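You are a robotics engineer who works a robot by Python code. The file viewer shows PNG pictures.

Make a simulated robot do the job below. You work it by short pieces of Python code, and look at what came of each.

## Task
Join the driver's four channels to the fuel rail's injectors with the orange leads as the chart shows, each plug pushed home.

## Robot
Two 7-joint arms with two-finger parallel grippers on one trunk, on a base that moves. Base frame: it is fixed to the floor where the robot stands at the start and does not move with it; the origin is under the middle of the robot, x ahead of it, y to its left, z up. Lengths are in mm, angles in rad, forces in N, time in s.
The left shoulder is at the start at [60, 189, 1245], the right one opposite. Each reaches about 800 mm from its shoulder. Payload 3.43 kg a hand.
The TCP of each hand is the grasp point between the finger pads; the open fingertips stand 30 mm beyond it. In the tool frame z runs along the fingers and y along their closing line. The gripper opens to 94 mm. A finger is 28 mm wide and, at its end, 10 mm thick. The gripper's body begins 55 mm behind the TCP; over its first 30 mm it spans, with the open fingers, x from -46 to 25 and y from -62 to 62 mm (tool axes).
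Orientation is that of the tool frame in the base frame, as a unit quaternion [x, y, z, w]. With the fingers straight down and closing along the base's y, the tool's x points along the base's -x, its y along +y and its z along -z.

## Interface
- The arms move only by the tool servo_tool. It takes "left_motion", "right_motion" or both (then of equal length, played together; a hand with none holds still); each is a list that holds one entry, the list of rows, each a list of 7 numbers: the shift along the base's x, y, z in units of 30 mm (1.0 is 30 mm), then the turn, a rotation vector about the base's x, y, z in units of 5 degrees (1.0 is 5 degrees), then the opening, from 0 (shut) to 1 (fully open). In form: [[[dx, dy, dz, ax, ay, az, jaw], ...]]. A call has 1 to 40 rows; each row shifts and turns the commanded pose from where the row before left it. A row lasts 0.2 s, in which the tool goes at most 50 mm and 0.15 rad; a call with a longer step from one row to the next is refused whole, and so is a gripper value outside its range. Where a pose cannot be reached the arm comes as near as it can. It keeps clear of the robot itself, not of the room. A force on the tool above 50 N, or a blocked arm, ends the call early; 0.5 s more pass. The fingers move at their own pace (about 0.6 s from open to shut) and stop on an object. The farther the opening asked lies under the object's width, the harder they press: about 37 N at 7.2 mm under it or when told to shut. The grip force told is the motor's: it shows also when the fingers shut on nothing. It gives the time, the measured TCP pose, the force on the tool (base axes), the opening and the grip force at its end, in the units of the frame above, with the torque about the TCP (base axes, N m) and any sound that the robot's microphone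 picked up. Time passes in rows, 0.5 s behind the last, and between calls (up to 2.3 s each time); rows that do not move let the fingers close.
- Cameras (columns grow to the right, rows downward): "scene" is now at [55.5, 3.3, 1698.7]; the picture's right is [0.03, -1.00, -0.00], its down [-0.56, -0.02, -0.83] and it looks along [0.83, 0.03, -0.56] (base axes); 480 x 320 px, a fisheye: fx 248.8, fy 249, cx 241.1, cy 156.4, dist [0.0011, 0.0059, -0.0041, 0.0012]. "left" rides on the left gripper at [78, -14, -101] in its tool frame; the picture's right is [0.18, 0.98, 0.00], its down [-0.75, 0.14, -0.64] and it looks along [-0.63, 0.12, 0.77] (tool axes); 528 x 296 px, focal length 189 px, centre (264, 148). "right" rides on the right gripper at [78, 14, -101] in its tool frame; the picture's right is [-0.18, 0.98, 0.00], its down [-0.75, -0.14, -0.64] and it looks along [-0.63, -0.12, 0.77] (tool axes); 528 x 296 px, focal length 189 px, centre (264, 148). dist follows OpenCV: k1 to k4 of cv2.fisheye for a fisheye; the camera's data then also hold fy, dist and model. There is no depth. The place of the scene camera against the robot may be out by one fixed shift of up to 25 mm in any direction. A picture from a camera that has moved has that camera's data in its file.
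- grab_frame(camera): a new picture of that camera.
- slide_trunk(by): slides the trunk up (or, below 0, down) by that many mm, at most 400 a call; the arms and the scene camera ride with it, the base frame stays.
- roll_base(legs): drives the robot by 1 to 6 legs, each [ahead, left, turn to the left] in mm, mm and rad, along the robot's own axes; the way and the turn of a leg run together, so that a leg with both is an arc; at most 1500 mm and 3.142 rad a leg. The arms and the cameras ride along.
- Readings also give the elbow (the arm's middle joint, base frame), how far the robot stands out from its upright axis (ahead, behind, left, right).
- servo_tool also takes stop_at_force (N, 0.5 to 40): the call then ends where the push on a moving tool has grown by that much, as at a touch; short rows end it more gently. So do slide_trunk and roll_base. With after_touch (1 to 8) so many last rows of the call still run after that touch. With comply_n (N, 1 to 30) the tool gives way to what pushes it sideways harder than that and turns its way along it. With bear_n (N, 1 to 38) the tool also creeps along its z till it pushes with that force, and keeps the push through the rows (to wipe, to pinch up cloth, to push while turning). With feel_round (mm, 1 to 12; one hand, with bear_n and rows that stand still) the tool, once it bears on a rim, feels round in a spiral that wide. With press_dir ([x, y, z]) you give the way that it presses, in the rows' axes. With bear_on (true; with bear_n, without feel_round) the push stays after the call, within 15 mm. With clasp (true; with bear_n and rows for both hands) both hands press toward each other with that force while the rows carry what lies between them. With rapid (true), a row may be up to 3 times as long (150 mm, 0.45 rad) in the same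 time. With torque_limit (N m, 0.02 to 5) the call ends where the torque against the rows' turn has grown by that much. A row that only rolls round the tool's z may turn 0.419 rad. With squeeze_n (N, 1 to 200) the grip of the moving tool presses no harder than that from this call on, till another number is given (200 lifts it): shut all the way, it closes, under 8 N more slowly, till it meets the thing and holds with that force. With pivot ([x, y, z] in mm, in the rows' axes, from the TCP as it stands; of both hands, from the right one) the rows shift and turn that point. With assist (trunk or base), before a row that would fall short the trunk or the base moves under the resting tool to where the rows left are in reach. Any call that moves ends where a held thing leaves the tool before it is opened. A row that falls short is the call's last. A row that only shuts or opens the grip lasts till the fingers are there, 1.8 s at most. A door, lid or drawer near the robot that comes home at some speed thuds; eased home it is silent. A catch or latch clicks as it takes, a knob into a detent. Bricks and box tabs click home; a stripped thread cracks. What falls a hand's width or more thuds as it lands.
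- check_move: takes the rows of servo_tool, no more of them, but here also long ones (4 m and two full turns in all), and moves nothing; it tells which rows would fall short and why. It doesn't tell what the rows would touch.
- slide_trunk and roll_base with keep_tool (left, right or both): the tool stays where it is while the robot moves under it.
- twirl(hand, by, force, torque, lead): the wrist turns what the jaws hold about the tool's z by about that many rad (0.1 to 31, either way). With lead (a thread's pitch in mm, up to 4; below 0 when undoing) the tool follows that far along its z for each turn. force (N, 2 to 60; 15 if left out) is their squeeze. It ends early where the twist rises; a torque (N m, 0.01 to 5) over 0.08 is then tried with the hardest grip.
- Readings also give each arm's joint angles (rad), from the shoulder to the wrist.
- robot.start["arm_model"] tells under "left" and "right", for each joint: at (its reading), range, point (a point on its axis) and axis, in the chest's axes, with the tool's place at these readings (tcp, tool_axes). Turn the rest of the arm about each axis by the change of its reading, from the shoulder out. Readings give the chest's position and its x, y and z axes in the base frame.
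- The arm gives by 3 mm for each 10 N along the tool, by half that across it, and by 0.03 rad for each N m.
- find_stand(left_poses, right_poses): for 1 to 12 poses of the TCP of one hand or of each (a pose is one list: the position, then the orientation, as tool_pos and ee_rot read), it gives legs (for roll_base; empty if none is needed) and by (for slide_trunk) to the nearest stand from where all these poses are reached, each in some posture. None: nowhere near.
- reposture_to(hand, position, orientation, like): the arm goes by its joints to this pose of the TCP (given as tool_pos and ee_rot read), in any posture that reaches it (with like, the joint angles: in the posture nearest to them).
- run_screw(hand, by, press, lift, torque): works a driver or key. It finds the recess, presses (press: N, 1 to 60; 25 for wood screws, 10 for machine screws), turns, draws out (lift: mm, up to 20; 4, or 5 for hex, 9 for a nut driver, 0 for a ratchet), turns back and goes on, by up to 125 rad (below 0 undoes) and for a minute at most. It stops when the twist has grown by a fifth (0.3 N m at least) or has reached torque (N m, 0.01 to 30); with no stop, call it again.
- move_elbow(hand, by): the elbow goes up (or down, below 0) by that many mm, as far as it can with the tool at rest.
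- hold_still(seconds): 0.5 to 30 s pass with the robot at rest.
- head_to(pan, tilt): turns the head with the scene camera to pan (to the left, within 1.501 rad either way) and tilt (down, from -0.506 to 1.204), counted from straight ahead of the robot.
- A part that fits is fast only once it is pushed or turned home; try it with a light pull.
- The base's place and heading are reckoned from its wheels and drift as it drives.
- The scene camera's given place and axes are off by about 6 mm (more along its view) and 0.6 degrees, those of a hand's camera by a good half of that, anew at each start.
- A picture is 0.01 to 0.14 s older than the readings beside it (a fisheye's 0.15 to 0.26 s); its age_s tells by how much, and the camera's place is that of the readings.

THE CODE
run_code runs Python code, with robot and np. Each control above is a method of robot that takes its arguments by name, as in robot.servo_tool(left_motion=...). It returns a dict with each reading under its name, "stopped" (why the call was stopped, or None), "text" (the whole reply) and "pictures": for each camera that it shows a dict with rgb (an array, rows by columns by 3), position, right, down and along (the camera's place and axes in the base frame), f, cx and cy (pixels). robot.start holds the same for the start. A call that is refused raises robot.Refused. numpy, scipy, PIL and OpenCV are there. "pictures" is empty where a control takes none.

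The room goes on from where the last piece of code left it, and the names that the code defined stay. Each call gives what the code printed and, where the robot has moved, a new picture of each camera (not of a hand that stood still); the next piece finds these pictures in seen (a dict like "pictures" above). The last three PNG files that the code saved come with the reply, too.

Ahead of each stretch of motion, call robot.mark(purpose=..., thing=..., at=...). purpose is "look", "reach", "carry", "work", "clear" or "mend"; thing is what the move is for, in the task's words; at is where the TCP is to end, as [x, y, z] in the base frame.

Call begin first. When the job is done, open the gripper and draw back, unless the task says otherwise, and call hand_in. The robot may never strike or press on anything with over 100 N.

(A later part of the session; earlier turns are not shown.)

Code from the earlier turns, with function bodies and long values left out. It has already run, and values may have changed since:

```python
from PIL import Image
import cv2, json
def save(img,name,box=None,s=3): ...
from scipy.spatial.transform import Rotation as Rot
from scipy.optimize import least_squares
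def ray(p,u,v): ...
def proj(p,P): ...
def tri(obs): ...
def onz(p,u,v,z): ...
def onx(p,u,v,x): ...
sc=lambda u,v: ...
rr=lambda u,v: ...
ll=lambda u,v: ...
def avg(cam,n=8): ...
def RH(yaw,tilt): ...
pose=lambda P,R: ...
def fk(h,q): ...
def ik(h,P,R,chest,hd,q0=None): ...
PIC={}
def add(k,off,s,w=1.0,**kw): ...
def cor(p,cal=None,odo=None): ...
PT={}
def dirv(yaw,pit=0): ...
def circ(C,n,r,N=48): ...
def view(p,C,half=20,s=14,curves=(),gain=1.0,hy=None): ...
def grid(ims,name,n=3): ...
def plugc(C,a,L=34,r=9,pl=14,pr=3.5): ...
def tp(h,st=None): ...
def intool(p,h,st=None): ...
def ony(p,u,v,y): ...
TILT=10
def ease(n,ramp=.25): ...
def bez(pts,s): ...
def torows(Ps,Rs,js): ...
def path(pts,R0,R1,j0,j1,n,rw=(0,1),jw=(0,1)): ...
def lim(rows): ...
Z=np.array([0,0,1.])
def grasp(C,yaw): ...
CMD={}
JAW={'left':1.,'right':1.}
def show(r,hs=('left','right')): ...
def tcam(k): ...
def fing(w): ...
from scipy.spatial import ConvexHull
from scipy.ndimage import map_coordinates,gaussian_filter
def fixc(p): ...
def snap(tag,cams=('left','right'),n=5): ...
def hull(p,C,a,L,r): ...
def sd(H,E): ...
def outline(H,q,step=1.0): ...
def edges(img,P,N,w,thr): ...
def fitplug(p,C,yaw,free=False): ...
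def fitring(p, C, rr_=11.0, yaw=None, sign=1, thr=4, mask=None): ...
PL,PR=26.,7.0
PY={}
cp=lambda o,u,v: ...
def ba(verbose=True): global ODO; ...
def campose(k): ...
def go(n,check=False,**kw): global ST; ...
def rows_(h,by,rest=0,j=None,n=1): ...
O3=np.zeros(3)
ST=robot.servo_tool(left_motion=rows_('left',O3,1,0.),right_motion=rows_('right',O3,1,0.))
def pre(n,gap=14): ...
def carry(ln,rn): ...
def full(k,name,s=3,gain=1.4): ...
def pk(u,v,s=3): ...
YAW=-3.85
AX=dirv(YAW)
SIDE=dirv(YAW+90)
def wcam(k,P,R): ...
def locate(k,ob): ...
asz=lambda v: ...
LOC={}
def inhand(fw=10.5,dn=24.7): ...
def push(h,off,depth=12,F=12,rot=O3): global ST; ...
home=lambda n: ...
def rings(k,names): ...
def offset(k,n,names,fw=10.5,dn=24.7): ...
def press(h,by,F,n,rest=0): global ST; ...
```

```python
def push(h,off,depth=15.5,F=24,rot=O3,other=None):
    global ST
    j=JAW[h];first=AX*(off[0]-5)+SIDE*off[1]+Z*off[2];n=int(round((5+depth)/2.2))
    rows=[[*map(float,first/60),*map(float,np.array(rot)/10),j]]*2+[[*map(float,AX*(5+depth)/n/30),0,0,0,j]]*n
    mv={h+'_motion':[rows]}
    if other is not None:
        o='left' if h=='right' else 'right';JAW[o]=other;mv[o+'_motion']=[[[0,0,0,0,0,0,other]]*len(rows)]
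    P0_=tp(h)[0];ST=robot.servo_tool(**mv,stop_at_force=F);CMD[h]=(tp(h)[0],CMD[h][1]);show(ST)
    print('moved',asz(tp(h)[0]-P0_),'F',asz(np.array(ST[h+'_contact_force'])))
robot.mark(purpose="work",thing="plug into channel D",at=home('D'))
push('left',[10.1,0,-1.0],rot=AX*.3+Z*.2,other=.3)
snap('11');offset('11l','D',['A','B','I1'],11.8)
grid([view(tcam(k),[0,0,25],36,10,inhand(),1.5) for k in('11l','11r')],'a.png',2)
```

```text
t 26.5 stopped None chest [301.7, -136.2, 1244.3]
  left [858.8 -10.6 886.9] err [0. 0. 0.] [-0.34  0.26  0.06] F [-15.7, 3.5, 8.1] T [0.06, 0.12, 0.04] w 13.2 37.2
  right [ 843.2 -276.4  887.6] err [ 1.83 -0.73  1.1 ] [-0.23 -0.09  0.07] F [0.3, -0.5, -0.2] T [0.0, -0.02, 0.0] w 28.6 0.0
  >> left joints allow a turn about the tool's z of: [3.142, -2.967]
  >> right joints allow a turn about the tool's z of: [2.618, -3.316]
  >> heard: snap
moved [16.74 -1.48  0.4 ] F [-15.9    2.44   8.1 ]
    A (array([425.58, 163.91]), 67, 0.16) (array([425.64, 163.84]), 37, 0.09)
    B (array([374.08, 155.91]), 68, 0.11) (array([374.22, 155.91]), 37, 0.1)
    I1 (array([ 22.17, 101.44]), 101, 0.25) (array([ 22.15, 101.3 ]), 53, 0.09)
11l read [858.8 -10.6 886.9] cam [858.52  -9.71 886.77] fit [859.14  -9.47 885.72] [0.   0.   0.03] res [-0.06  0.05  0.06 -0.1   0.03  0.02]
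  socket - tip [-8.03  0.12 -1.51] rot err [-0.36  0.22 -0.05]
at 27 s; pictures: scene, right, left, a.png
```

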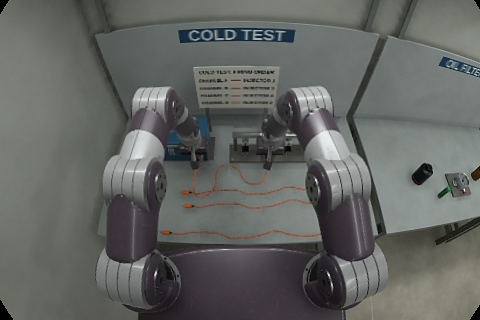

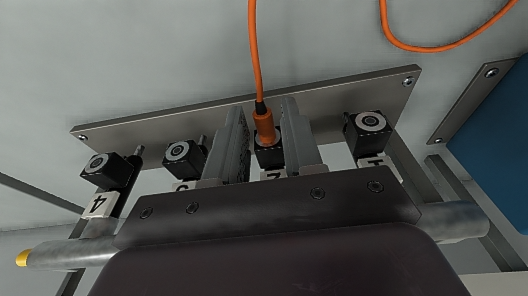

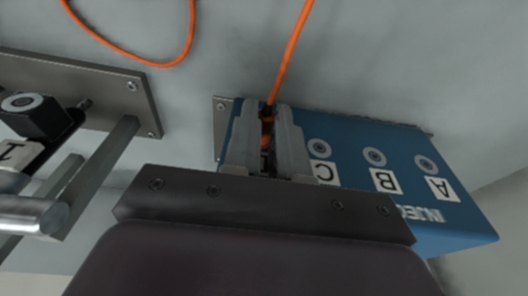

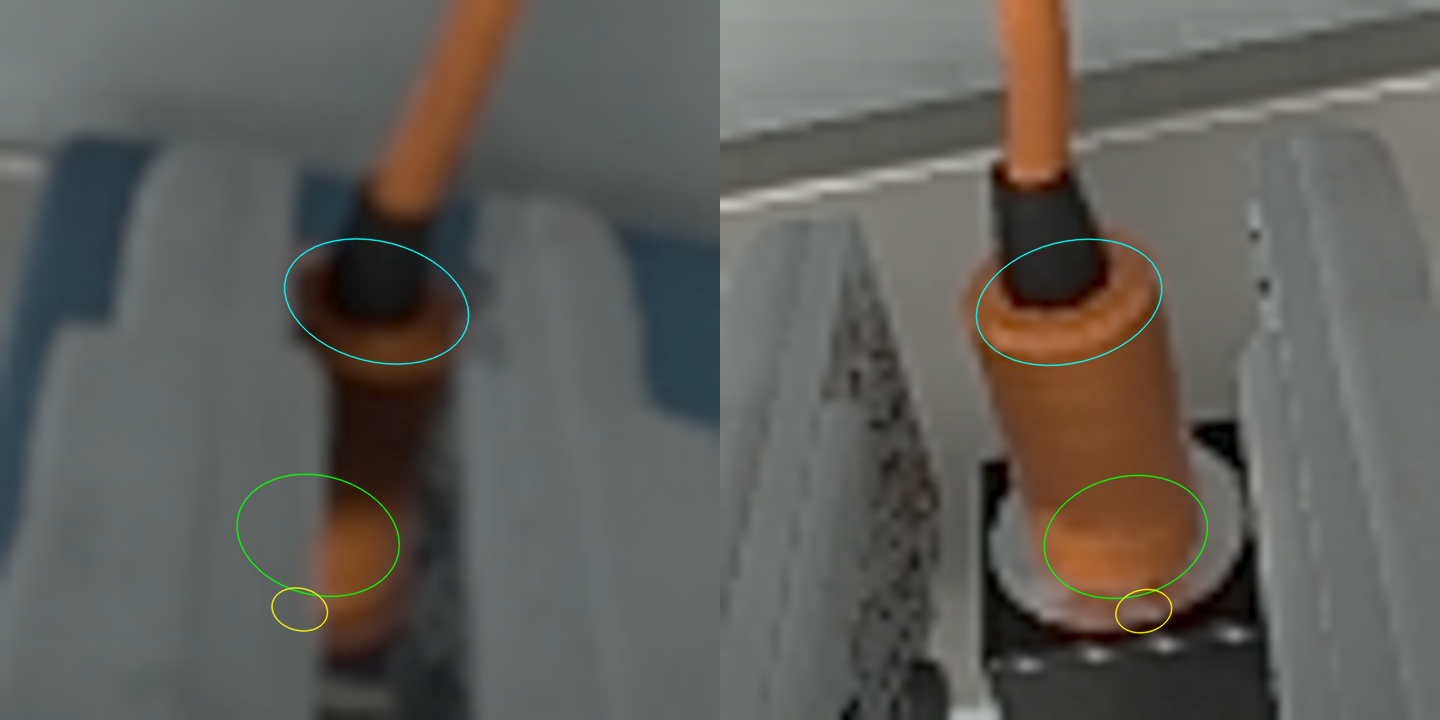

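```python
press('left',AX*2.5+Z*1.2+SIDE*.3,10,2)
snap('12',['left']);offset('12l','D',['A','B','I1'],11.8)
grid([view(tcam(k),[0,0,25],36,10,inhand(11.8),1.8) for k in('11l','12l')],'a.png',2)
```

```text
t 27.2 stopped None chest [300.0, -134.2, 1244.5]
  left [859.1 -10.5 887. ] err [-2.21 -0.03 -1.1 ] [-0.31  0.71 -0.06] F [-20.2, 0.3, 4.9] T [-0.03, 0.25, -0.03] w 13.2 36.9
  >> left joints allow a turn about the tool's z of: [3.142, -2.967]
moved [0.29 0.12 0.1 ] F [-20.17  -1.06   4.9 ]
    A (array([426.02, 163.96]), 68, 0.15) (array([426.1 , 163.98]), 37, 0.09)
    B (array([374.32, 155.95]), 68, 0.12) (array([374.34, 155.92]), 37, 0.08)
    I1 (array([ 22.49, 101.71]), 99, 0.28) (array([ 22.55, 101.44]), 53, 0.09)
12l read [859.1 -10.5 887. ] cam [858.78  -8.94 886.15] fit [859.44  -9.35 885.85] [-0.07  0.01  0.01] res [-0.19 -0.12  0.2   0.07  0.    0.03]
  socket - tip [-8.09  0.07 -1.31] rot err [-0.43  0.76 -0.15]
at 27 s; pictures: scene, a.png
```

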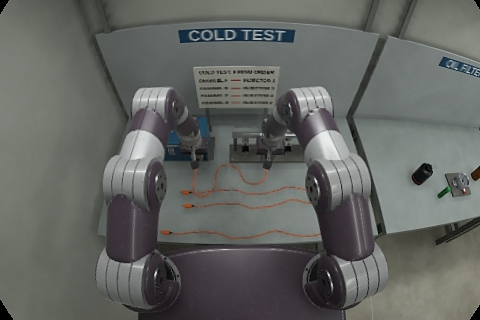

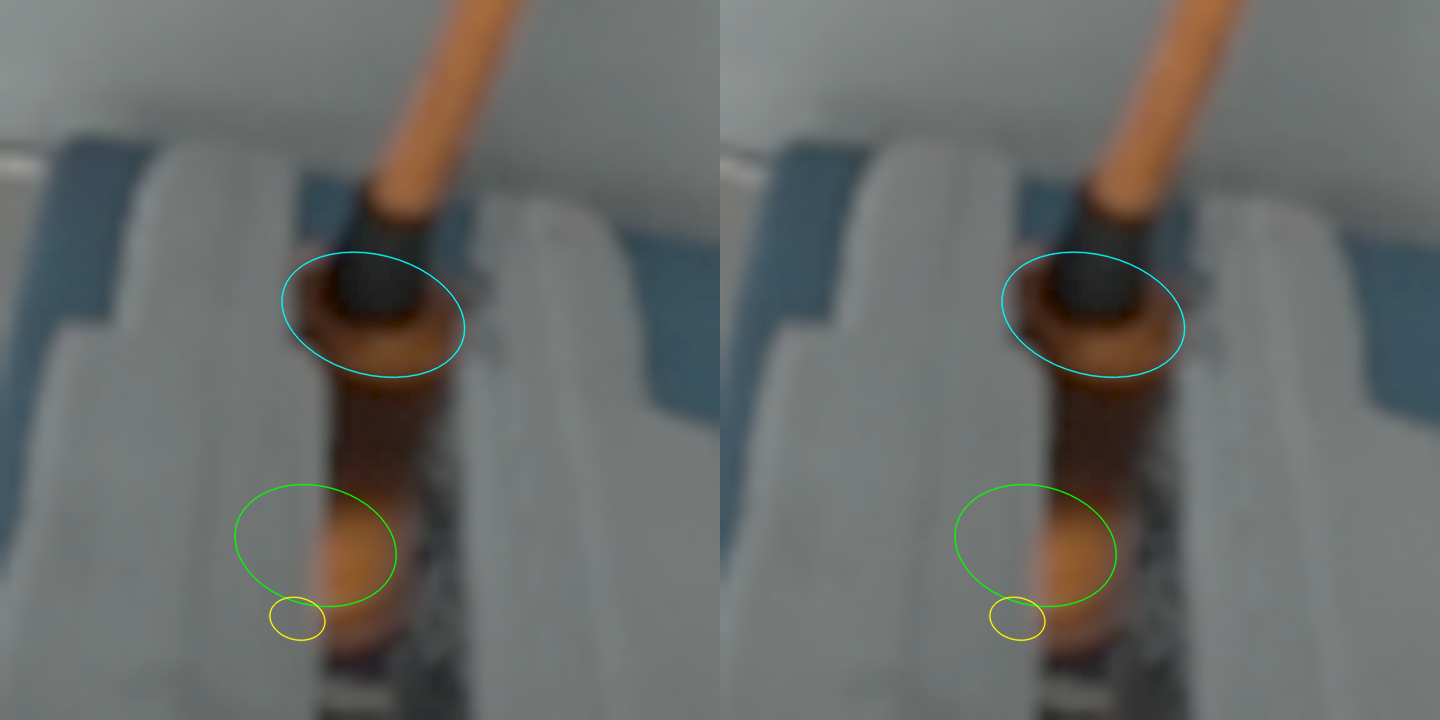

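```python
press('left',-AX*10.5,0,2,3);print(ST.get('left_mean force'))
snap('13',['left','scene']);offset('13l','D',['A','B','I1'],11.8)
def top(k,name,z=804,x=(500,960),y=(350,-700),s=1.4,marks=()):
    p=cor(PIC[k]);xs=np.arange(x[1],x[0],-1/s);ys=np.arange(y[0],y[1],-1/s);G=np.stack(list(np.meshgrid(xs,ys,indexing='ij'))+[np.full((len(xs),len(ys)),z)],-1)
    q=proj(p,G).astype(np.float32);q[(G-p['position'])@p['along']<5]=-9;a=cv2.remap(p['rgb'],q[...,0],q[...,1],cv2.INTER_CUBIC);a=(255*(a/255.)**.75).astype(np.uint8)
    for X in range(int(np.ceil(x[0]/50)*50),x[1],50):cv2.putText(a,str(X),(0,int((x[1]-X)*s)+4),0,.45,(255,255,0));[cv2.circle(a,(int((y[0]-Y)*s),int((x[1]-X)*s)),1,(255,255,0),-1) for Y in range(-700,400,50)]
    for Y in range(-700,400,100):cv2.putText(a,str(Y),(int((y[0]-Y)*s)-14,14),0,.45,(255,255,0))
    if name:Image.fromarray(a).save(name)
    return a
_=top('13s','a.png')
```

```text
t 28.4 stopped None chest [305.7, -135.0, 1244.2]
  left [858.5 -10.4 886.5] err [ 7.66 -0.64 -1.6 ] [-0.46 -0.21 -0.07] F [-0.6, -0.1, 2.0] T [-0.01, 0.03, 0.0] w 13.2 37.4
  >> left joints allow a turn about the tool's z of: [3.142, -2.967]
moved [-0.61  0.06 -0.5 ] F [-0.59 -0.14  2.  ]
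[-1.81, 0.11, 2.31]
    A (array([425.99, 164.14]), 68, 0.17) (array([426.09, 164.13]), 37, 0.09)
    B (array([374.29, 156.08]), 68, 0.13) (array([374.34, 156.03]), 37, 0.08)
    I1 (array([ 22.71, 101.55]), 100, 0.28) (array([ 22.78, 101.43]), 53, 0.1)
13l read [858.5 -10.4 886.5] cam [858.9   -9.03 886.51] fit [858.92  -9.28 885.4 ] [-0.05  0.01  0.02] res [-0.12 -0.14  0.13  0.08  0.01  0.01]
  socket - tip [-8.    0.06 -1.47] rot err [-0.48 -0.24 -0.15]
at 28 s; pictures: scene, a.png
```

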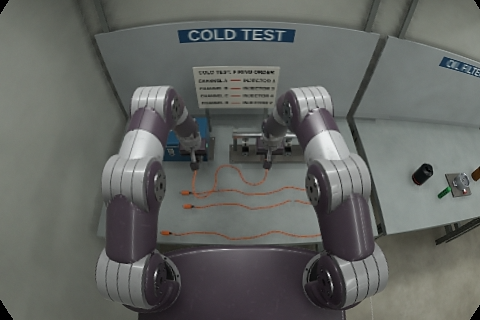

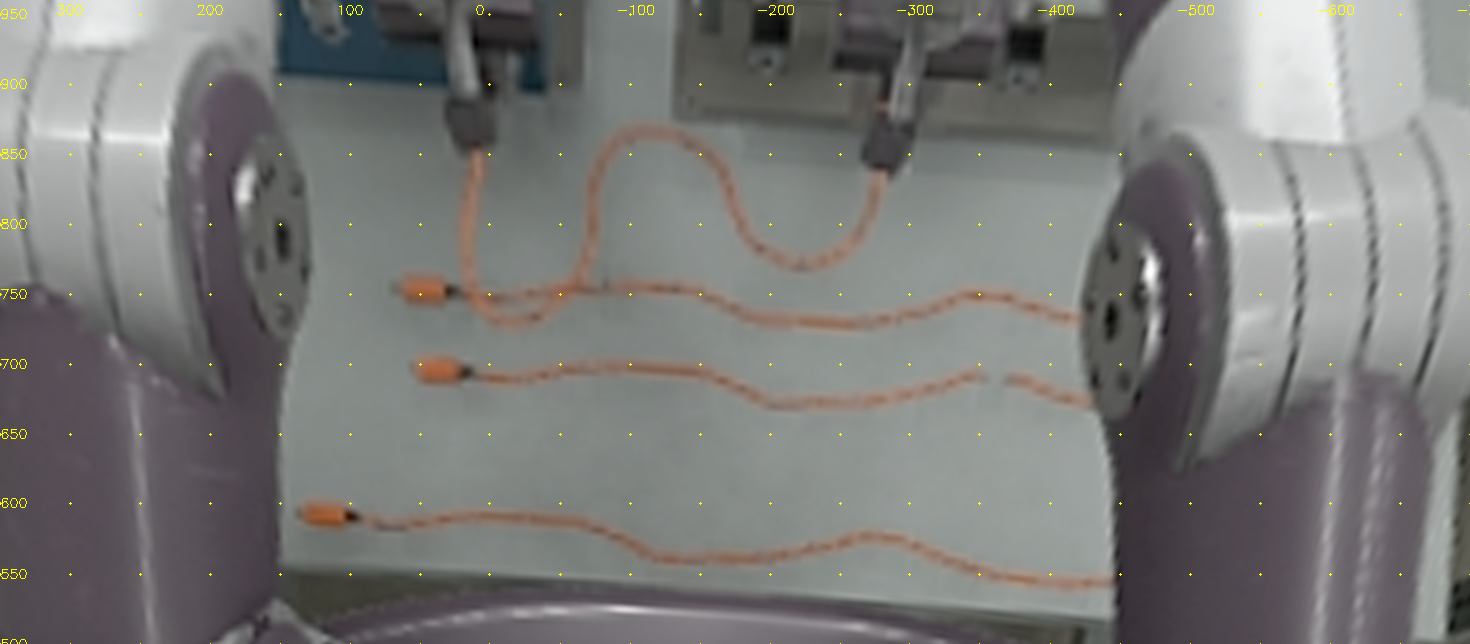

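```python
press('left',-AX*2.3+Z*.4,0,1,3);print(ST.get('left_mean force'))
snap('14',['left']);o=offset('14l','D',['A','B','I1'],11.8)
assert o[0]<-7.3 and np.array(ST['left_mean force'])@AX>1
robot.mark(purpose="clear",thing="plug in channel D",at=list(map(float,tp('left')[0])))
ST=robot.servo_tool(left_motion=rows_('left',O3,0,.3));show(ST)
snap('15')
def here(tag):
    for h in CMD:CMD[h]=((tp(h)[0]+campose(tag+h[0])[0])/2,Rot.concatenate([tp(h)[1],campose(tag+h[0])[1]]).mean())
def tonext(ln,rn):
    a={}
    for h,n in(('left',ln),('right',rn)):
        G,RG=grasp(PT[n],PY.get(n,YAW+(90 if h=='left' else -90)));P=CMD[h][0]
        a[h]=dict(via=[P+Z*45-AX*10,P+Z*65-AX*55,G+Z*110],to=G+Z*50,R=RG,rw=(.17,.97),jaw=.42,jw=(.1,.6))
    return a
PY.update(L3=86.3,R3=-93.3,L2=86.3,R2=-93.4)
here('15');a=tonext('L3','R3');go(19,check=True,**a)
grid([view(tcam(k),[0,0,25],36,10,gain=1.5) for k in('15l','15r')],'a.png',2)
```

```text
t 29.3 stopped None chest [306.6, -135.3, 1243.8]
  left [858.2  -9.1 885. ] err [ 9.66  0.51 -3.5 ] [-0.26 -0.56  0.18] F [5.4, 1.8, -1.1] T [0.06, -0.04, 0.04] w 13.2 36.6
  >> left joints allow a turn about the tool's z of: [3.142, -2.967]
moved [-0.39  1.28 -1.5 ] F [ 5.27  2.16 -1.1 ]
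[4.64, 1.25, -0.66]
    A (array([425.73, 164.15]), 68, 0.12) (array([425.76, 164.14]), 37, 0.09)
    B (array([374.19, 156.14]), 68, 0.12) (array([374.18, 156.05]), 37, 0.1)
    I1 (array([ 22.26, 101.55]), 101, 0.3) (array([ 22.37, 101.4 ]), 53, 0.09)
14l read [858.2  -9.1 885. ] cam [858.18  -8.73 884.97] fit [858.7   -9.49 885.23] [-0.14  0.   -0.04] res [-0.29 -0.12  0.3   0.08 -0.05  0.06]
  socket - tip [-7.93  0.18 -1.5 ] rot err [-0.39 -0.58 -0.04]
t 30.5 stopped None chest [305.2, -135.8, 1244.2]
  left [857.9  -9.4 884.8] err [ 9.36  0.21 -3.7 ] [-0.26 -0.44  0.18] F [0.5, 0.4, -0.1] T [0.02, 0.01, 0.01] w 28.0 0.1
  right [ 844.3 -275.2  885.1] err [ 2.93  0.47 -1.4 ] [-0.22 -0.09 -0.04] F [-0.3, 0.2, 0.1] T [0.04, 0.01, 0.0] w 28.6 0.1
  >> left joints allow a turn about the tool's z of: [3.142, -2.967]
[(np.float64(11.3), np.float64(0.126)), (np.float64(39.4), np.float64(0.125))] every row is in reach
at 31 s; pictures: scene, left, a.png
```

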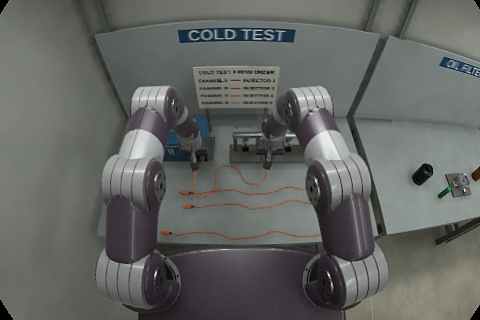

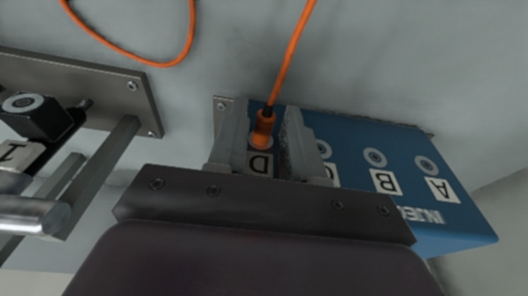

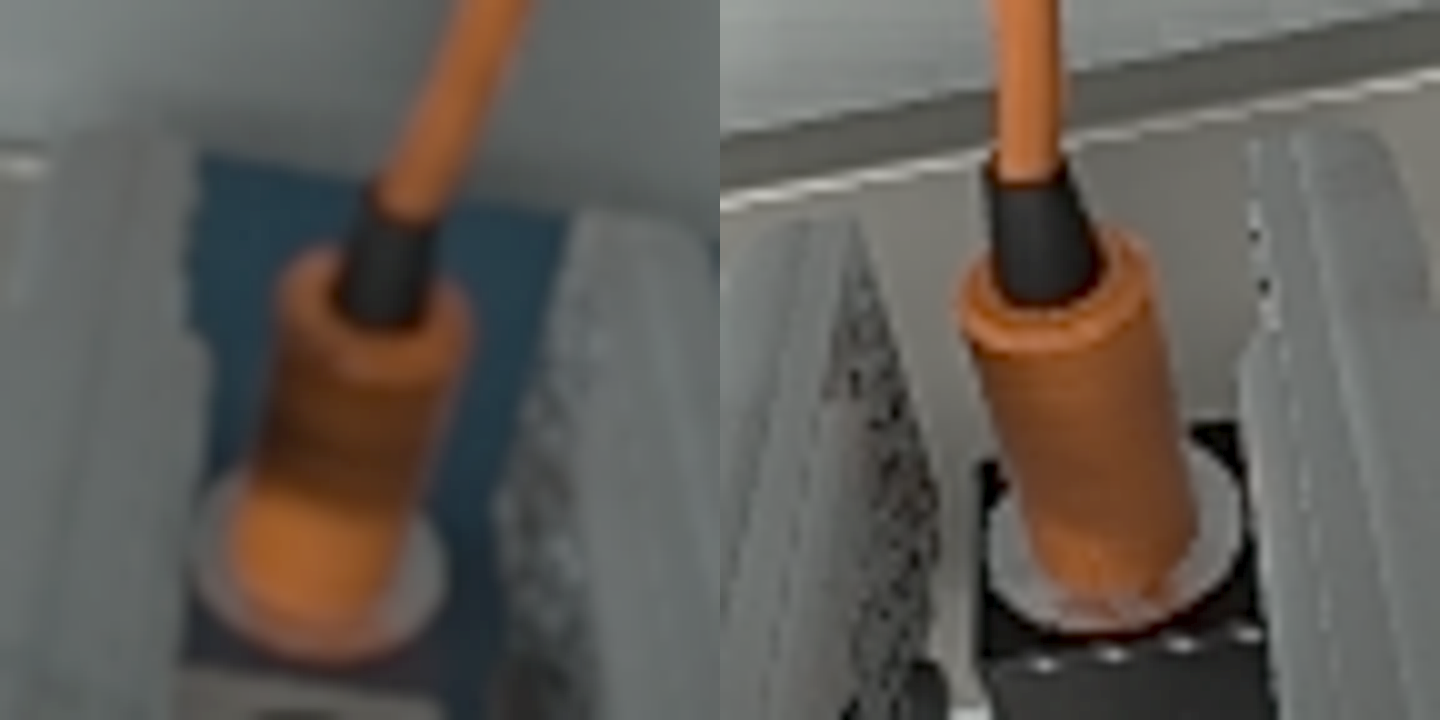

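```python
robot.mark(purpose="reach",thing="plugs of the second orange lead",at=list(map(float,a['left']['to'])))
go(19,**a)
def aim(tag,ln,rn):
    snap(tag,('left','right','scene'));here(tag);a={};ims=[]
    for h,n in(('left',ln),('right',rn)):
        p=wcam(tag+h[0],*CMD[h]);C=PT[n].copy();C[2]=807.2;f=fitplug(p,C,PY.get(n,86.2));print(n,f,'d',f[0]-PT[n])
        G,RG=grasp(f[0],f[1]);a[h]=dict(via=[G+Z*32],to=G,R=RG);ims.append(view(p,f[0],60,6,plugc(f[0],dirv(f[1]),26,7,10,2.5),1.3));PT[n]=f[0];PY[n]=f[1]
    grid(ims,'a.png',2);return a
DN=25.2;FWD=11.
a=aim('16','L3','R3')
```

```text
t 35.2 stopped None chest [306.0, -137.9, 1243.5]
  left [742.8  35.5 887.3] err [-1.25  0.94  3.21] [-0.01  0.27 -0.34] F [0.0, 0.3, 0.2] T [0.0, -0.04, 0.03] w 39.3 0.0
  right [ 718.7 -604.6  886.1] err [-2.26  2.04  2.06] [ 0.25 -0.13  0.06] F [-0.8, -0.1, 0.2] T [-0.01, 0.03, 0.01] w 39.1 0.1
  >> left joints allow a turn about the tool's z of: [5.585, -0.873]
  >> right joints allow a turn about the tool's z of: [1.571, -4.538]
L3 (array([744.41,  41.13, 807.2 ]), np.float64(87.90175985920882), array([26.,  7.]), 0.24) d [-0.28 -3.41 -1.29]
R3 (array([ 720.43, -617.52,  807.2 ]), np.float64(-92.19927491140078), array([26.  ,  7.01]), 0.15) d [ 0.04 -0.9  -1.24]
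at 35 s; pictures: scene, right, left, a.png
```

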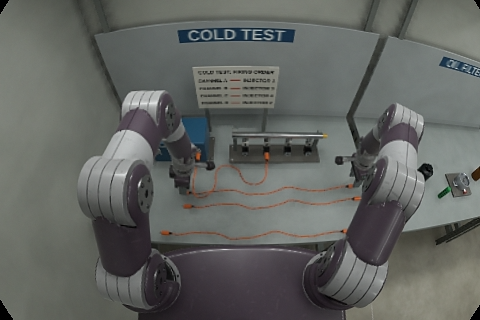

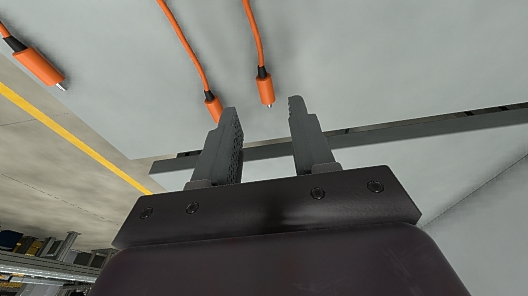

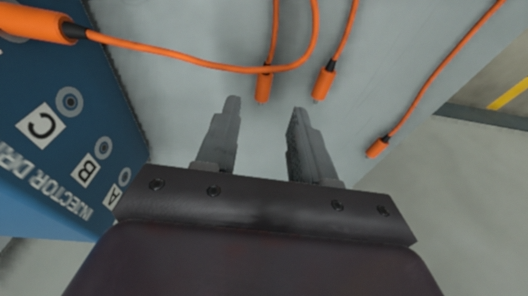

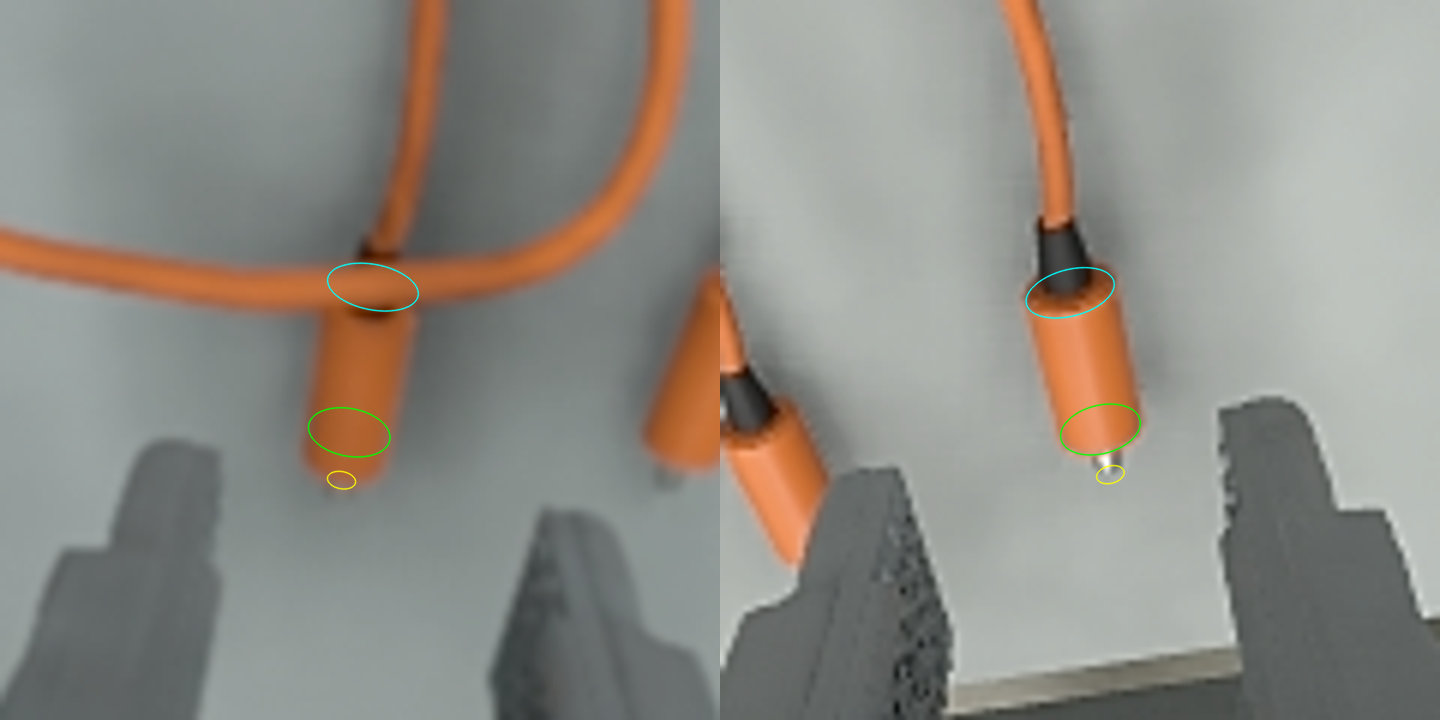

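```python
def fitfront(p,C,yaw):
    im=p['rgb'].astype(float);ch=gaussian_filter((im[...,0]-im[...,2])/np.sqrt(im.sum(2)+30),.5)
    x=np.array([C[0],C[1],yaw]);un=lambda x:(np.array([x[0],x[1],C[2]]),dirv(x[2]),PL,PR)
    for w in(3,2,1.5):
        c,a_,L,r_=un(x);H,q=hull(p,c,a_,L,r_);P,N=outline(H,q);Hb,_=hull(p,c-a_*(L/2+3),a_,10,8)
        E,ok=edges(ch,P,N,w,.5);E=E[ok&(sd(Hb,P)>1.2)]
        s=least_squares(lambda x:sd(hull(p,*un(x))[0],E),x,loss='soft_l1',f_scale=.3,diff_step=1e-6);x=s.x
    return un(x)[0],x[2],len(E),np.sqrt(np.mean(s.fun**2))
p=wcam('16l',*CMD['left']);f=fitfront(p,PT['L3']+[0,5.5,0],87);print(f);PT['L3'],PY['L3']=f[:2]
ob=rings('16l',['A','B','C']);locate('16l',ob)
assert 44<f[0][1]<50
G,RG=grasp(*f[:2]);a['left']=dict(via=[G+Z*32],to=G,R=RG)
robot.mark(purpose="reach",thing="plugs of the second orange lead",at=list(map(float,G)))
go(6,**a,stop_at_force=4)
def rel(tag,dn=25.7):
    snap(tag);here(tag);out={};ims=[]
    for h in CMD:
        p=wcam(tag+h[0],np.array([500,500,500.]),RH(0,TILT));f=fitfront(p,np.array([511.5,500,500-dn]),0.5);out[h]=f[0]-500;print(h,CMD[h][0],'plug from TCP',out[h],f[1:])
        ims.append(view(p,f[0],45,8,plugc(f[0],dirv(f[1]),26,7,10,2.5),1.3))
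    grid(ims,'a.png',2);return out
IH=rel('17')
```

```text
(array([744.61,  46.34, 807.2 ]), np.float64(87.68847476733764), 53, np.float64(0.15878231520735855))
    A (array([124.54, 176.38]), 51, 0.15) (array([124.5 , 176.43]), 27, 0.08)
    B (array([103.4 , 147.37]), 65, 0.1) (array([103.43, 147.35]), 35, 0.08)
    C (array([ 70.04, 101.69]), 92, 0.11) (array([ 70.1 , 101.64]), 51, 0.07)
16l read [742.8  35.5 887.3] cam [740.91  36.44 887.76] fit [742.99  34.55 886.6 ] [-0.08  0.03 -0.03] res [ 0.19 -0.26 -0.15  0.04 -0.05  0.04]
t 37.9 stopped None chest [306.1, -138.0, 1243.6]
  left [744.   36.4 832.4] err [-0.17  1.06 -0.  ] [-0.25  0.19  0.21] F [0.5, -0.9, 0.2] T [-0.03, 0.01, -0.03] w 39.3 0.0
  right [ 723.  -608.1  832.8] err [ 2.15 -1.57  0.4 ] [-0.15  0.05 -0.08] F [1.2, -0.5, 0.8] T [0.03, -0.03, -0.02] w 39.1 0.0
  >> left joints allow a turn about the tool's z of: [5.76, -0.873]
  >> right joints allow a turn about the tool's z of: [1.571, -4.538]
left [744.06  36.39 832.94] plug from TCP [  9.88  -0.78 -25.7 ] (np.float64(0.4091942880166991), 46, np.float64(0.3493496170114041))
right [ 722.31 -607.8   832.5 ] plug from TCP [  9.44  -0.86 -25.7 ] (np.float64(0.11299192151111079), 57, np.float64(0.10659814328502604))
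at 38 s; pictures: scene, right, left, a.png
```

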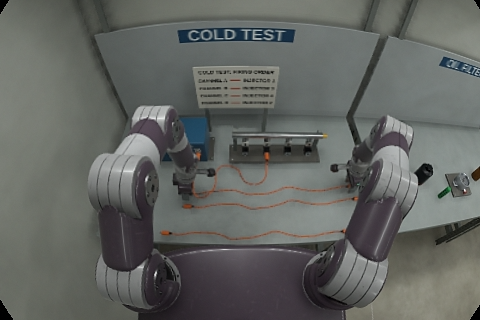

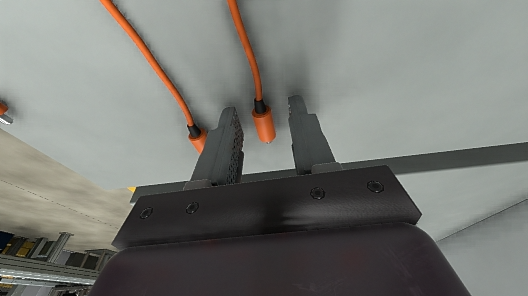

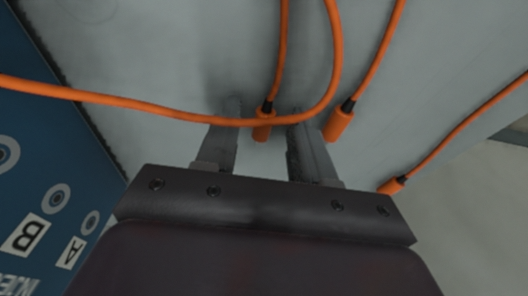

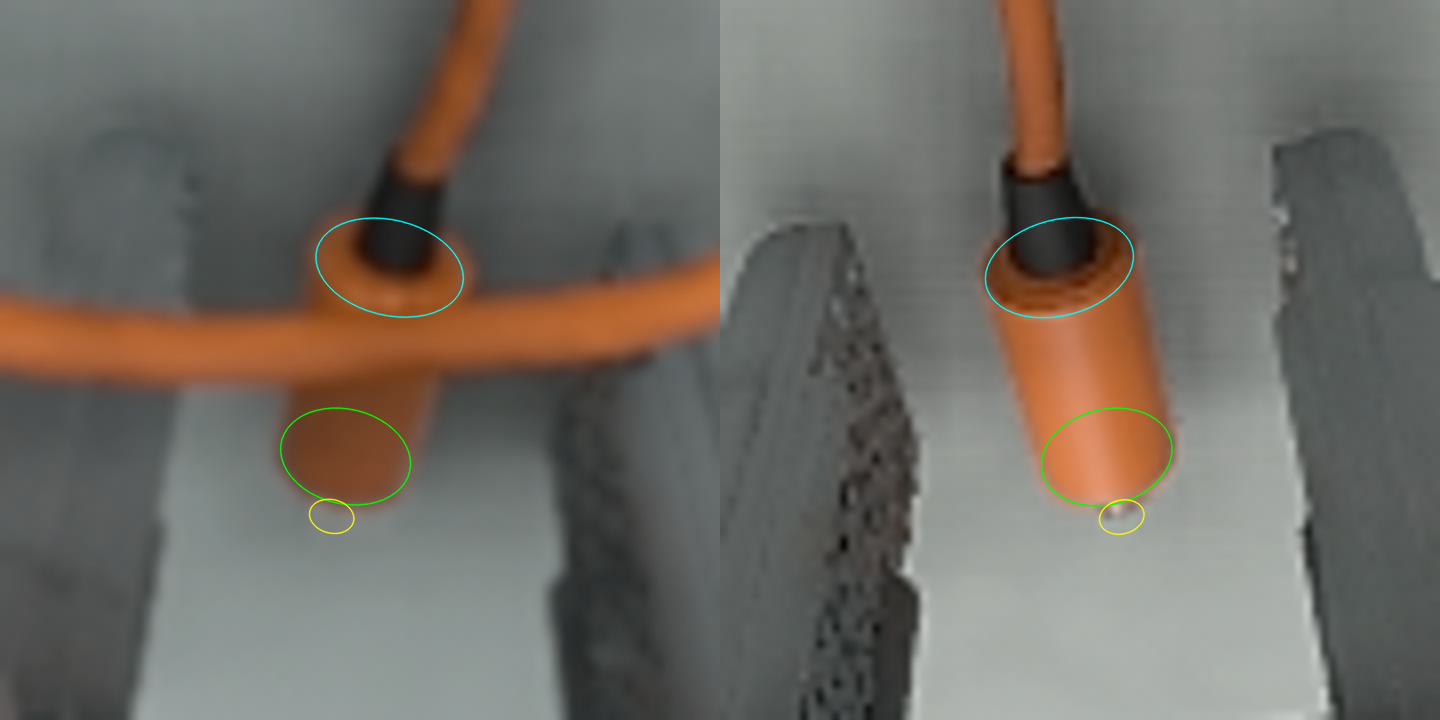

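```python
ST=robot.servo_tool(left_motion=rows_('left',O3,0,0.),right_motion=rows_('right',O3,0,0.));show(ST)
assert all(12.5<ST[h+'_grip_width']<14.5 for h in CMD)
snap('18');here('18')
def pre(n,gap=10):return PT[n]-AX*(23+10+gap+(1 if n in'ABCD' else 0))+Z*25.9+SIDE*.2,RH(YAW,TILT)
G,RG=pre('C');P=CMD['left'][0];a={'left':dict(via=[P+Z*45+SIDE*15,G-AX*60+SIDE*15+Z*3],to=G,R=RG,rw=(.08,.87))}
G,RG=pre('I4');P=CMD['right'][0];a['right']=dict(via=[P+Z*70+SIDE*20,G-AX*70+Z*12],to=G,R=RG,rw=(.1,.9))
robot.mark(purpose="carry",thing="second orange lead, to channel C and injector 4",at=list(map(float,a['left']['to'])))
go(18,**a)
snap('19',('left','right','scene'))
grid([view(tcam(k),[0,0,25],36,10,inhand(10,25.9),1.6) for k in('19l','19r')],'a.png',2)
offL=offset('19l','C',['A','B','I1'],10,25.9);offR=offset('19r','I4',['I1','I3'],10,25.9)
_=top('19s','b.png')
```

```text
t 38.5 stopped None chest [306.1, -138.0, 1243.6]
  left [744.4  36.5 832.3] err [ 0.34  0.11 -0.64] [ 0.06  0.06 -0.04] F [1.3, -0.2, 1.2] T [-0.01, -0.02, -0.01] w 13.1 36.7
  right [ 722.8 -607.7  833. ] err [0.49 0.1  0.5 ] [-0.01  0.14  0.02] F [-0.4, -0.2, 0.0] T [-0.04, 0.0, 0.04] w 13.4 36.6
  >> left joints allow a turn about the tool's z of: [5.76, -0.873]
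  >> right joints allow a turn about the tool's z of: [1.571, -4.538]
t 43.1 stopped None chest [306.1, -136.0, 1257.5]
  left [844.5  45.  883. ] err [-1.03 -0.78 -2.28] [-0.16 -0.21  0.39] F [0.4, -0.6, 0.1] T [-0.02, -0.03, 0.06] w 13.1 36.4
  right [ 810.3 -441.6  885.6] err [-3.07 -0.31 -0.57] [ 0.23 -0.23 -0.16] F [0.2, -0.3, 0.1] T [-0.05, -0.01, -0.02] w 13.5 36.6
  >> left joints allow a turn about the tool's z of: [2.793, -3.142]
  >> right joints allow a turn about the tool's z of: [3.316, -2.618]
    A (array([363.8 , 169.32]), 65, 0.12) (array([363.83, 169.27]), 35, 0.08)
    B (array([312.18, 161.62]), 39, 0.07) (array([312.17, 161.58]), 24, 0.09)
    I1 (array([-50.93, 103.22]), 0, 0.0) (array([-50.93, 103.22]), 0, 0.0)
19l read [844.5  45.  883. ] cam [844.    46.01 882.41] fit [847.03  45.37 881.78] [-0.35  0.02  0.68] res [ 0.41  1.44 -0.45 -2.31  0.02  0.79]
  socket - tip [ 9.36 -0.26  3.36] rot err [-0.48 -0.25  1.02]
    I1 (array([579.01,  98.5 ]), 0, 0.0) (array([579.01,  98.5 ]), 0, 0.0)
    I3 (array([363.27, 138.96]), 74, 0.14) (array([363.36, 138.85]), 42, 0.1)
19r read [ 810.3 -441.6  885.6] cam [ 809.87 -440.72  886.2 ] fit [ 806.75 -440.48  885.52] [ 1.66 -0.09 -1.07] res [ 0.65  2.92 -0.75 -3.44]
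  socket - tip [16.61 -0.72  0.58] rot err [ 1.95 -0.11 -1.25]
at 43 s; pictures: scene, right, left, a.png, b.png
```

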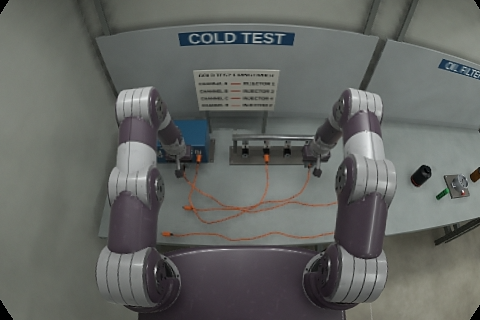

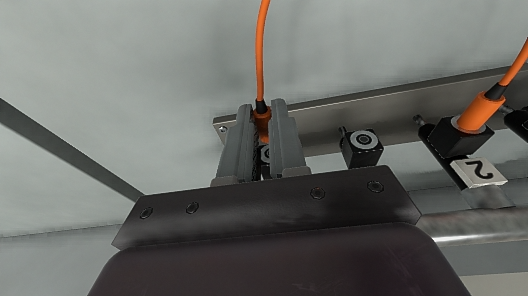

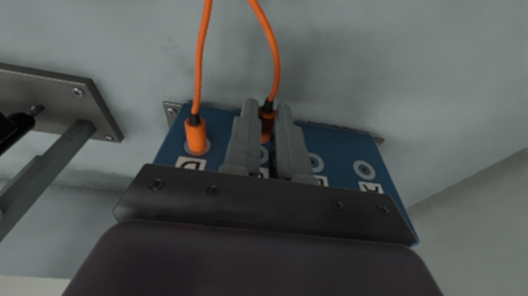

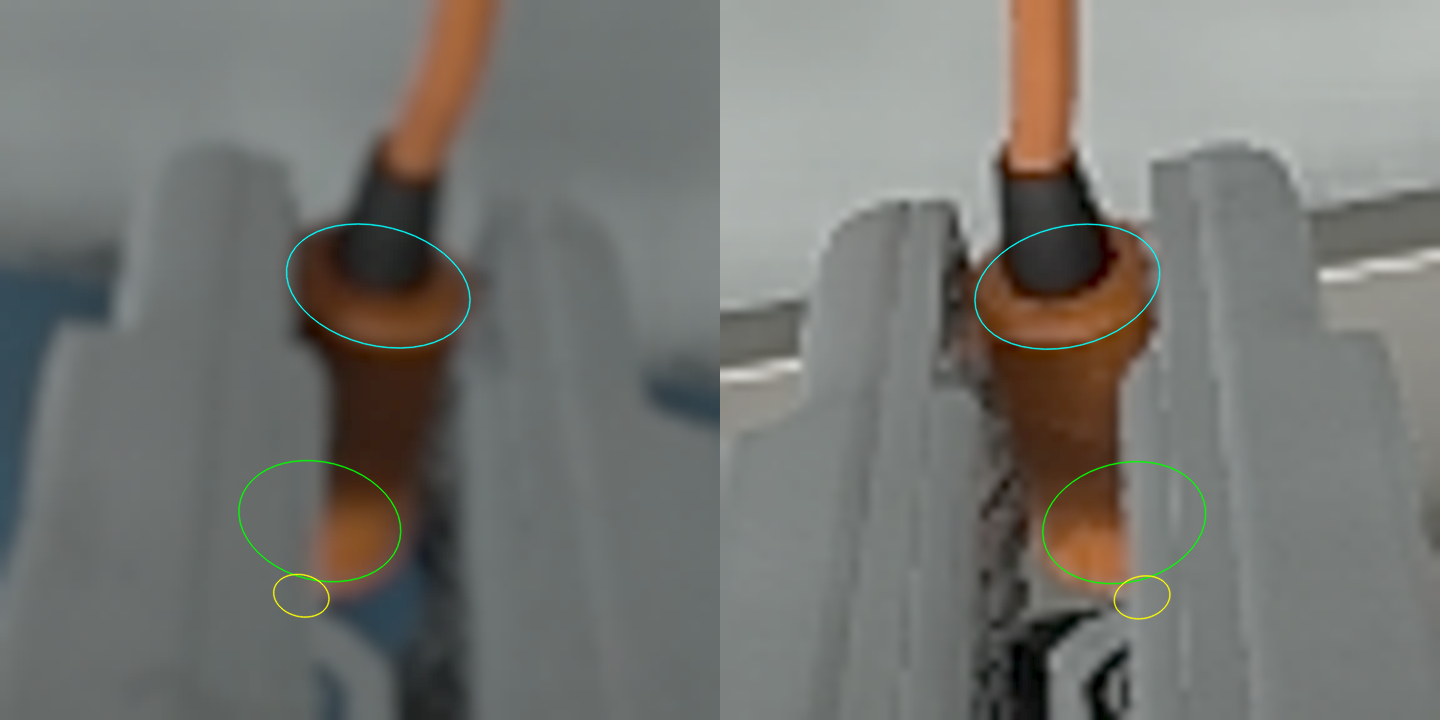

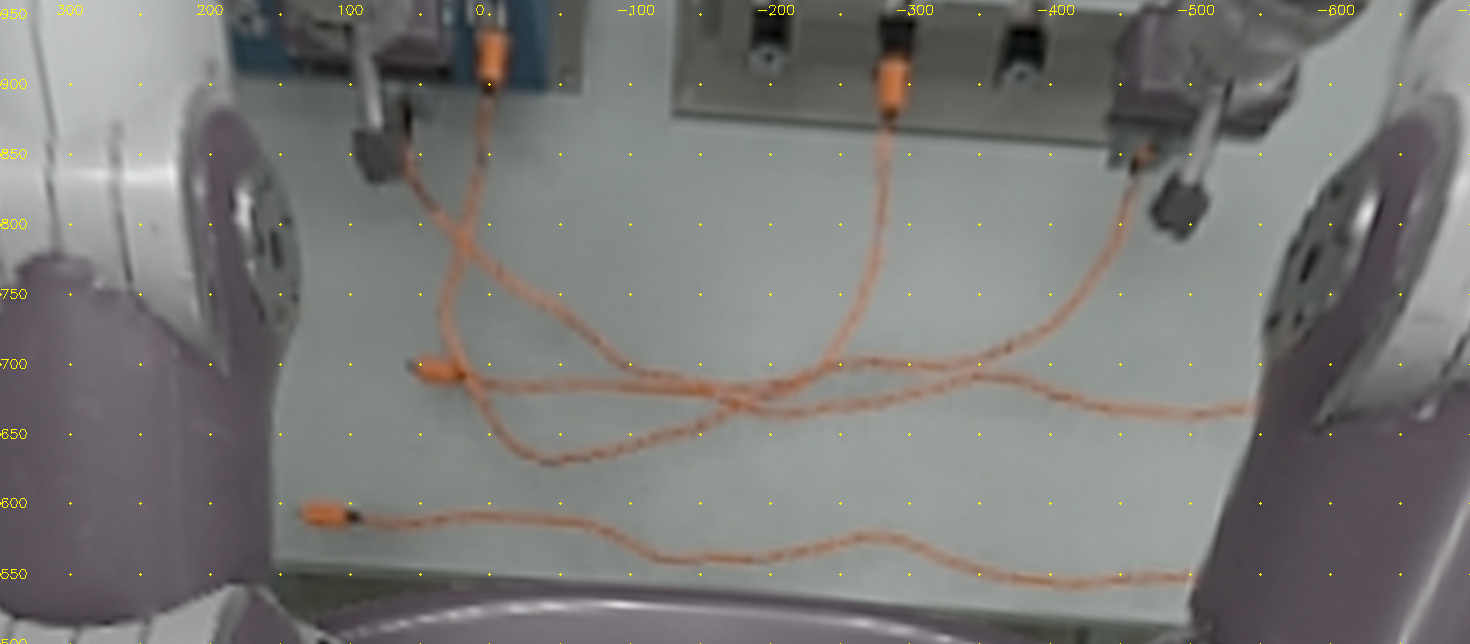

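```python
def ringedges(k,P,R,names,w=2.0):
    p=wcam(k,P,R);im=p['rgb'].astype(float);g=gaussian_filter(im[...,1] if names[0][0]=='I' else im[...,0],.4);E=[]
    org=gaussian_filter(((im[...,0]-im[...,2])>18).astype(float),1.2)>.12
    t=tcam(k);wd=PIC[k]['st'][p['cam']+'_grip_width']/2;Hs=[]
    for s in(-1,1):Hs.append(ConvexHull(proj(t,np.array([[x,s*(wd+y),z] for x in(-15,15) for y,z in((0,30),(10,30),(17,12),(17,-40),(0,-40))]))))
    for n in names:
        for rad,sg in((11.3,1),(6.3,-1)):
            if sg<0 and n in DONE:continue
            q=proj(p,circ(PT[n],AX,rad))
            if q.min()<3 or q[:,0].max()>524:continue
            Q,N=outline(ConvexHull(q),q);e,ok=edges(g*sg,Q,N,w,4);i=np.round(e).astype(int).clip(0,[527,295])
            ok&=~org[i[:,1],i[:,0]]&(sd(Hs[0],e)>1.5)&(sd(Hs[1],e)>1.5)
            if ok.sum()>2:E.append((n,rad,e[ok]))
    return E
def offset2(k,n,seed,names,fw,dn=25.9,name=None):
    P,R=locate(k,rings(k,seed));Pm=(tp(PIC[k]['cam'],PIC[k]['st'])[0]+campose(k)[0])/2;x=np.r_[P-Pm,0,0,0]
    for w in(2,1.3):
        E=ringedges(k,Pm+x[:3],Rot.from_rotvec(x[3:])*R,names,w)
        def f(x):
            c=wcam(k,Pm+x[:3],Rot.from_rotvec(x[3:])*R);return np.r_[np.concatenate([sd(ConvexHull(proj(c,circ(PT[m],AX,rad))),e)/.5 for m,rad,e in E]),x[:3]/1.2,x[3:]/.002]
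        s=least_squares(f,x,x_scale=[1,1,1,.005,.005,.005],loss='soft_l1');x=s.x
    P,R=Pm+x[:3],Rot.from_rotvec(x[3:])*R;Q=R*RH(YAW,TILT).inv();o=asz(PT[n]-P-Q.apply(AX*(23+fw)-Z*dn))
    print('  edges',[(m,rad,len(e)) for m,rad,e in E],'rms',round(np.sqrt(np.mean(s.fun**2))*.5,2),'P',P,'socket - tip',o,'rot',asz(np.degrees(Q.as_rotvec())))
    if name:Image.fromarray(view(wcam(k,P,R),[330 if k[-1]=='r' else 264,140],170,4,[circ(PT[m],AX,r_) for m in names for r_ in(11.3,)],1.4,60)).save(name)
    return o
DONE=['D','I2']
offL=offset2('19l','C',['A','B'],list('ABCD'),11.6,name='a.png');offR=offset2('19r','I4',['I3'],['I2','I3','I4'],11.2,name='b.png')
print('seated, for reference');offset2('14l','D',['A','B'],list('ABC'),12.9);offset2('10r','I2',['I3'],['I1','I3','I4'],12.);
```

```text
A (array([363.8 , 169.32]), 65, 0.12) (array([363.83, 169.27]), 35, 0.08)
    B (array([312.18, 161.62]), 39, 0.07) (array([312.17, 161.58]), 24, 0.09)
19l read [844.5  45.  883. ] cam [844.    46.01 882.41] fit [844.85  45.12 882.22] [-0.05  0.01 -0.  ] res [-0.13 -0.23  0.1   0.22]
  edges [('A', 11.3, 65), ('A', 6.3, 36), ('B', 11.3, 22), ('B', 6.3, 7), ('C', 11.3, 28), ('C', 6.3, 14), ('D', 11.3, 29)] rms 0.17 P [844.98  45.28 881.99] socket - tip [9.78 0.24 3.12] rot [-0.18 -0.29  0.3 ]
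    I3 (array([363.27, 138.96]), 74, 0.14) (array([363.36, 138.85]), 42, 0.1)
19r read [ 810.3 -441.6  885.6] cam [ 809.87 -440.72  886.2 ] fit [ 809.79 -440.02  886.13] [ 0.01 -0.    0.02] res [ 0.07 -0.01]
  edges [('I2', 11.3, 29), ('I3', 11.3, 75), ('I3', 6.3, 42), ('I4', 11.3, 25), ('I4', 6.3, 17)] rms 0.26 P [ 809.64 -440.09  886.34] socket - tip [12.57 -1.17 -0.23] rot [ 0.25 -0.1  -0.15]
seated, for reference
    A (array([425.73, 164.15]), 68, 0.12) (array([425.76, 164.14]), 37, 0.09)
    B (array([374.19, 156.14]), 68, 0.12) (array([374.18, 156.05]), 37, 0.1)
14l read [858.2  -9.1 885. ] cam [858.18  -8.73 884.97] fit [859.04  -9.23 884.77] [-0.05 -0.   -0.02] res [-0.11 -0.22  0.08  0.23]
  edges [('A', 11.3, 67), ('A', 6.3, 38), ('B', 11.3, 68), ('B', 6.3, 38), ('C', 11.3, 47), ('C', 6.3, 36)] rms 0.13 P [858.86  -9.29 884.93] socket - tip [-9.22 -0.04 -0.06] rot [-0.35 -0.65 -0.05]
    I3 (array([176.9 , 150.62]), 67, 0.19) (array([176.8 , 150.58]), 38, 0.13)
10r read [ 842.4 -276.1  886.5] cam [ 843.96 -275.85  885.23] fit [ 843.33 -275.49  885.55] [0.01 0.   0.01] res [ 0.03 -0.02]
  edges [('I1', 11.3, 82), ('I1', 6.3, 46), ('I3', 11.3, 68), ('I3', 6.3, 38), ('I4', 11.3, 62), ('I4', 6.3, 38)] rms 0.22 P [ 842.85 -275.12  886.25] socket - tip [-10.61  -0.2   -0.11] rot [-0.09 -0.06 -0.1 ]
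at 43 s; pictures: a.png, b.png
```

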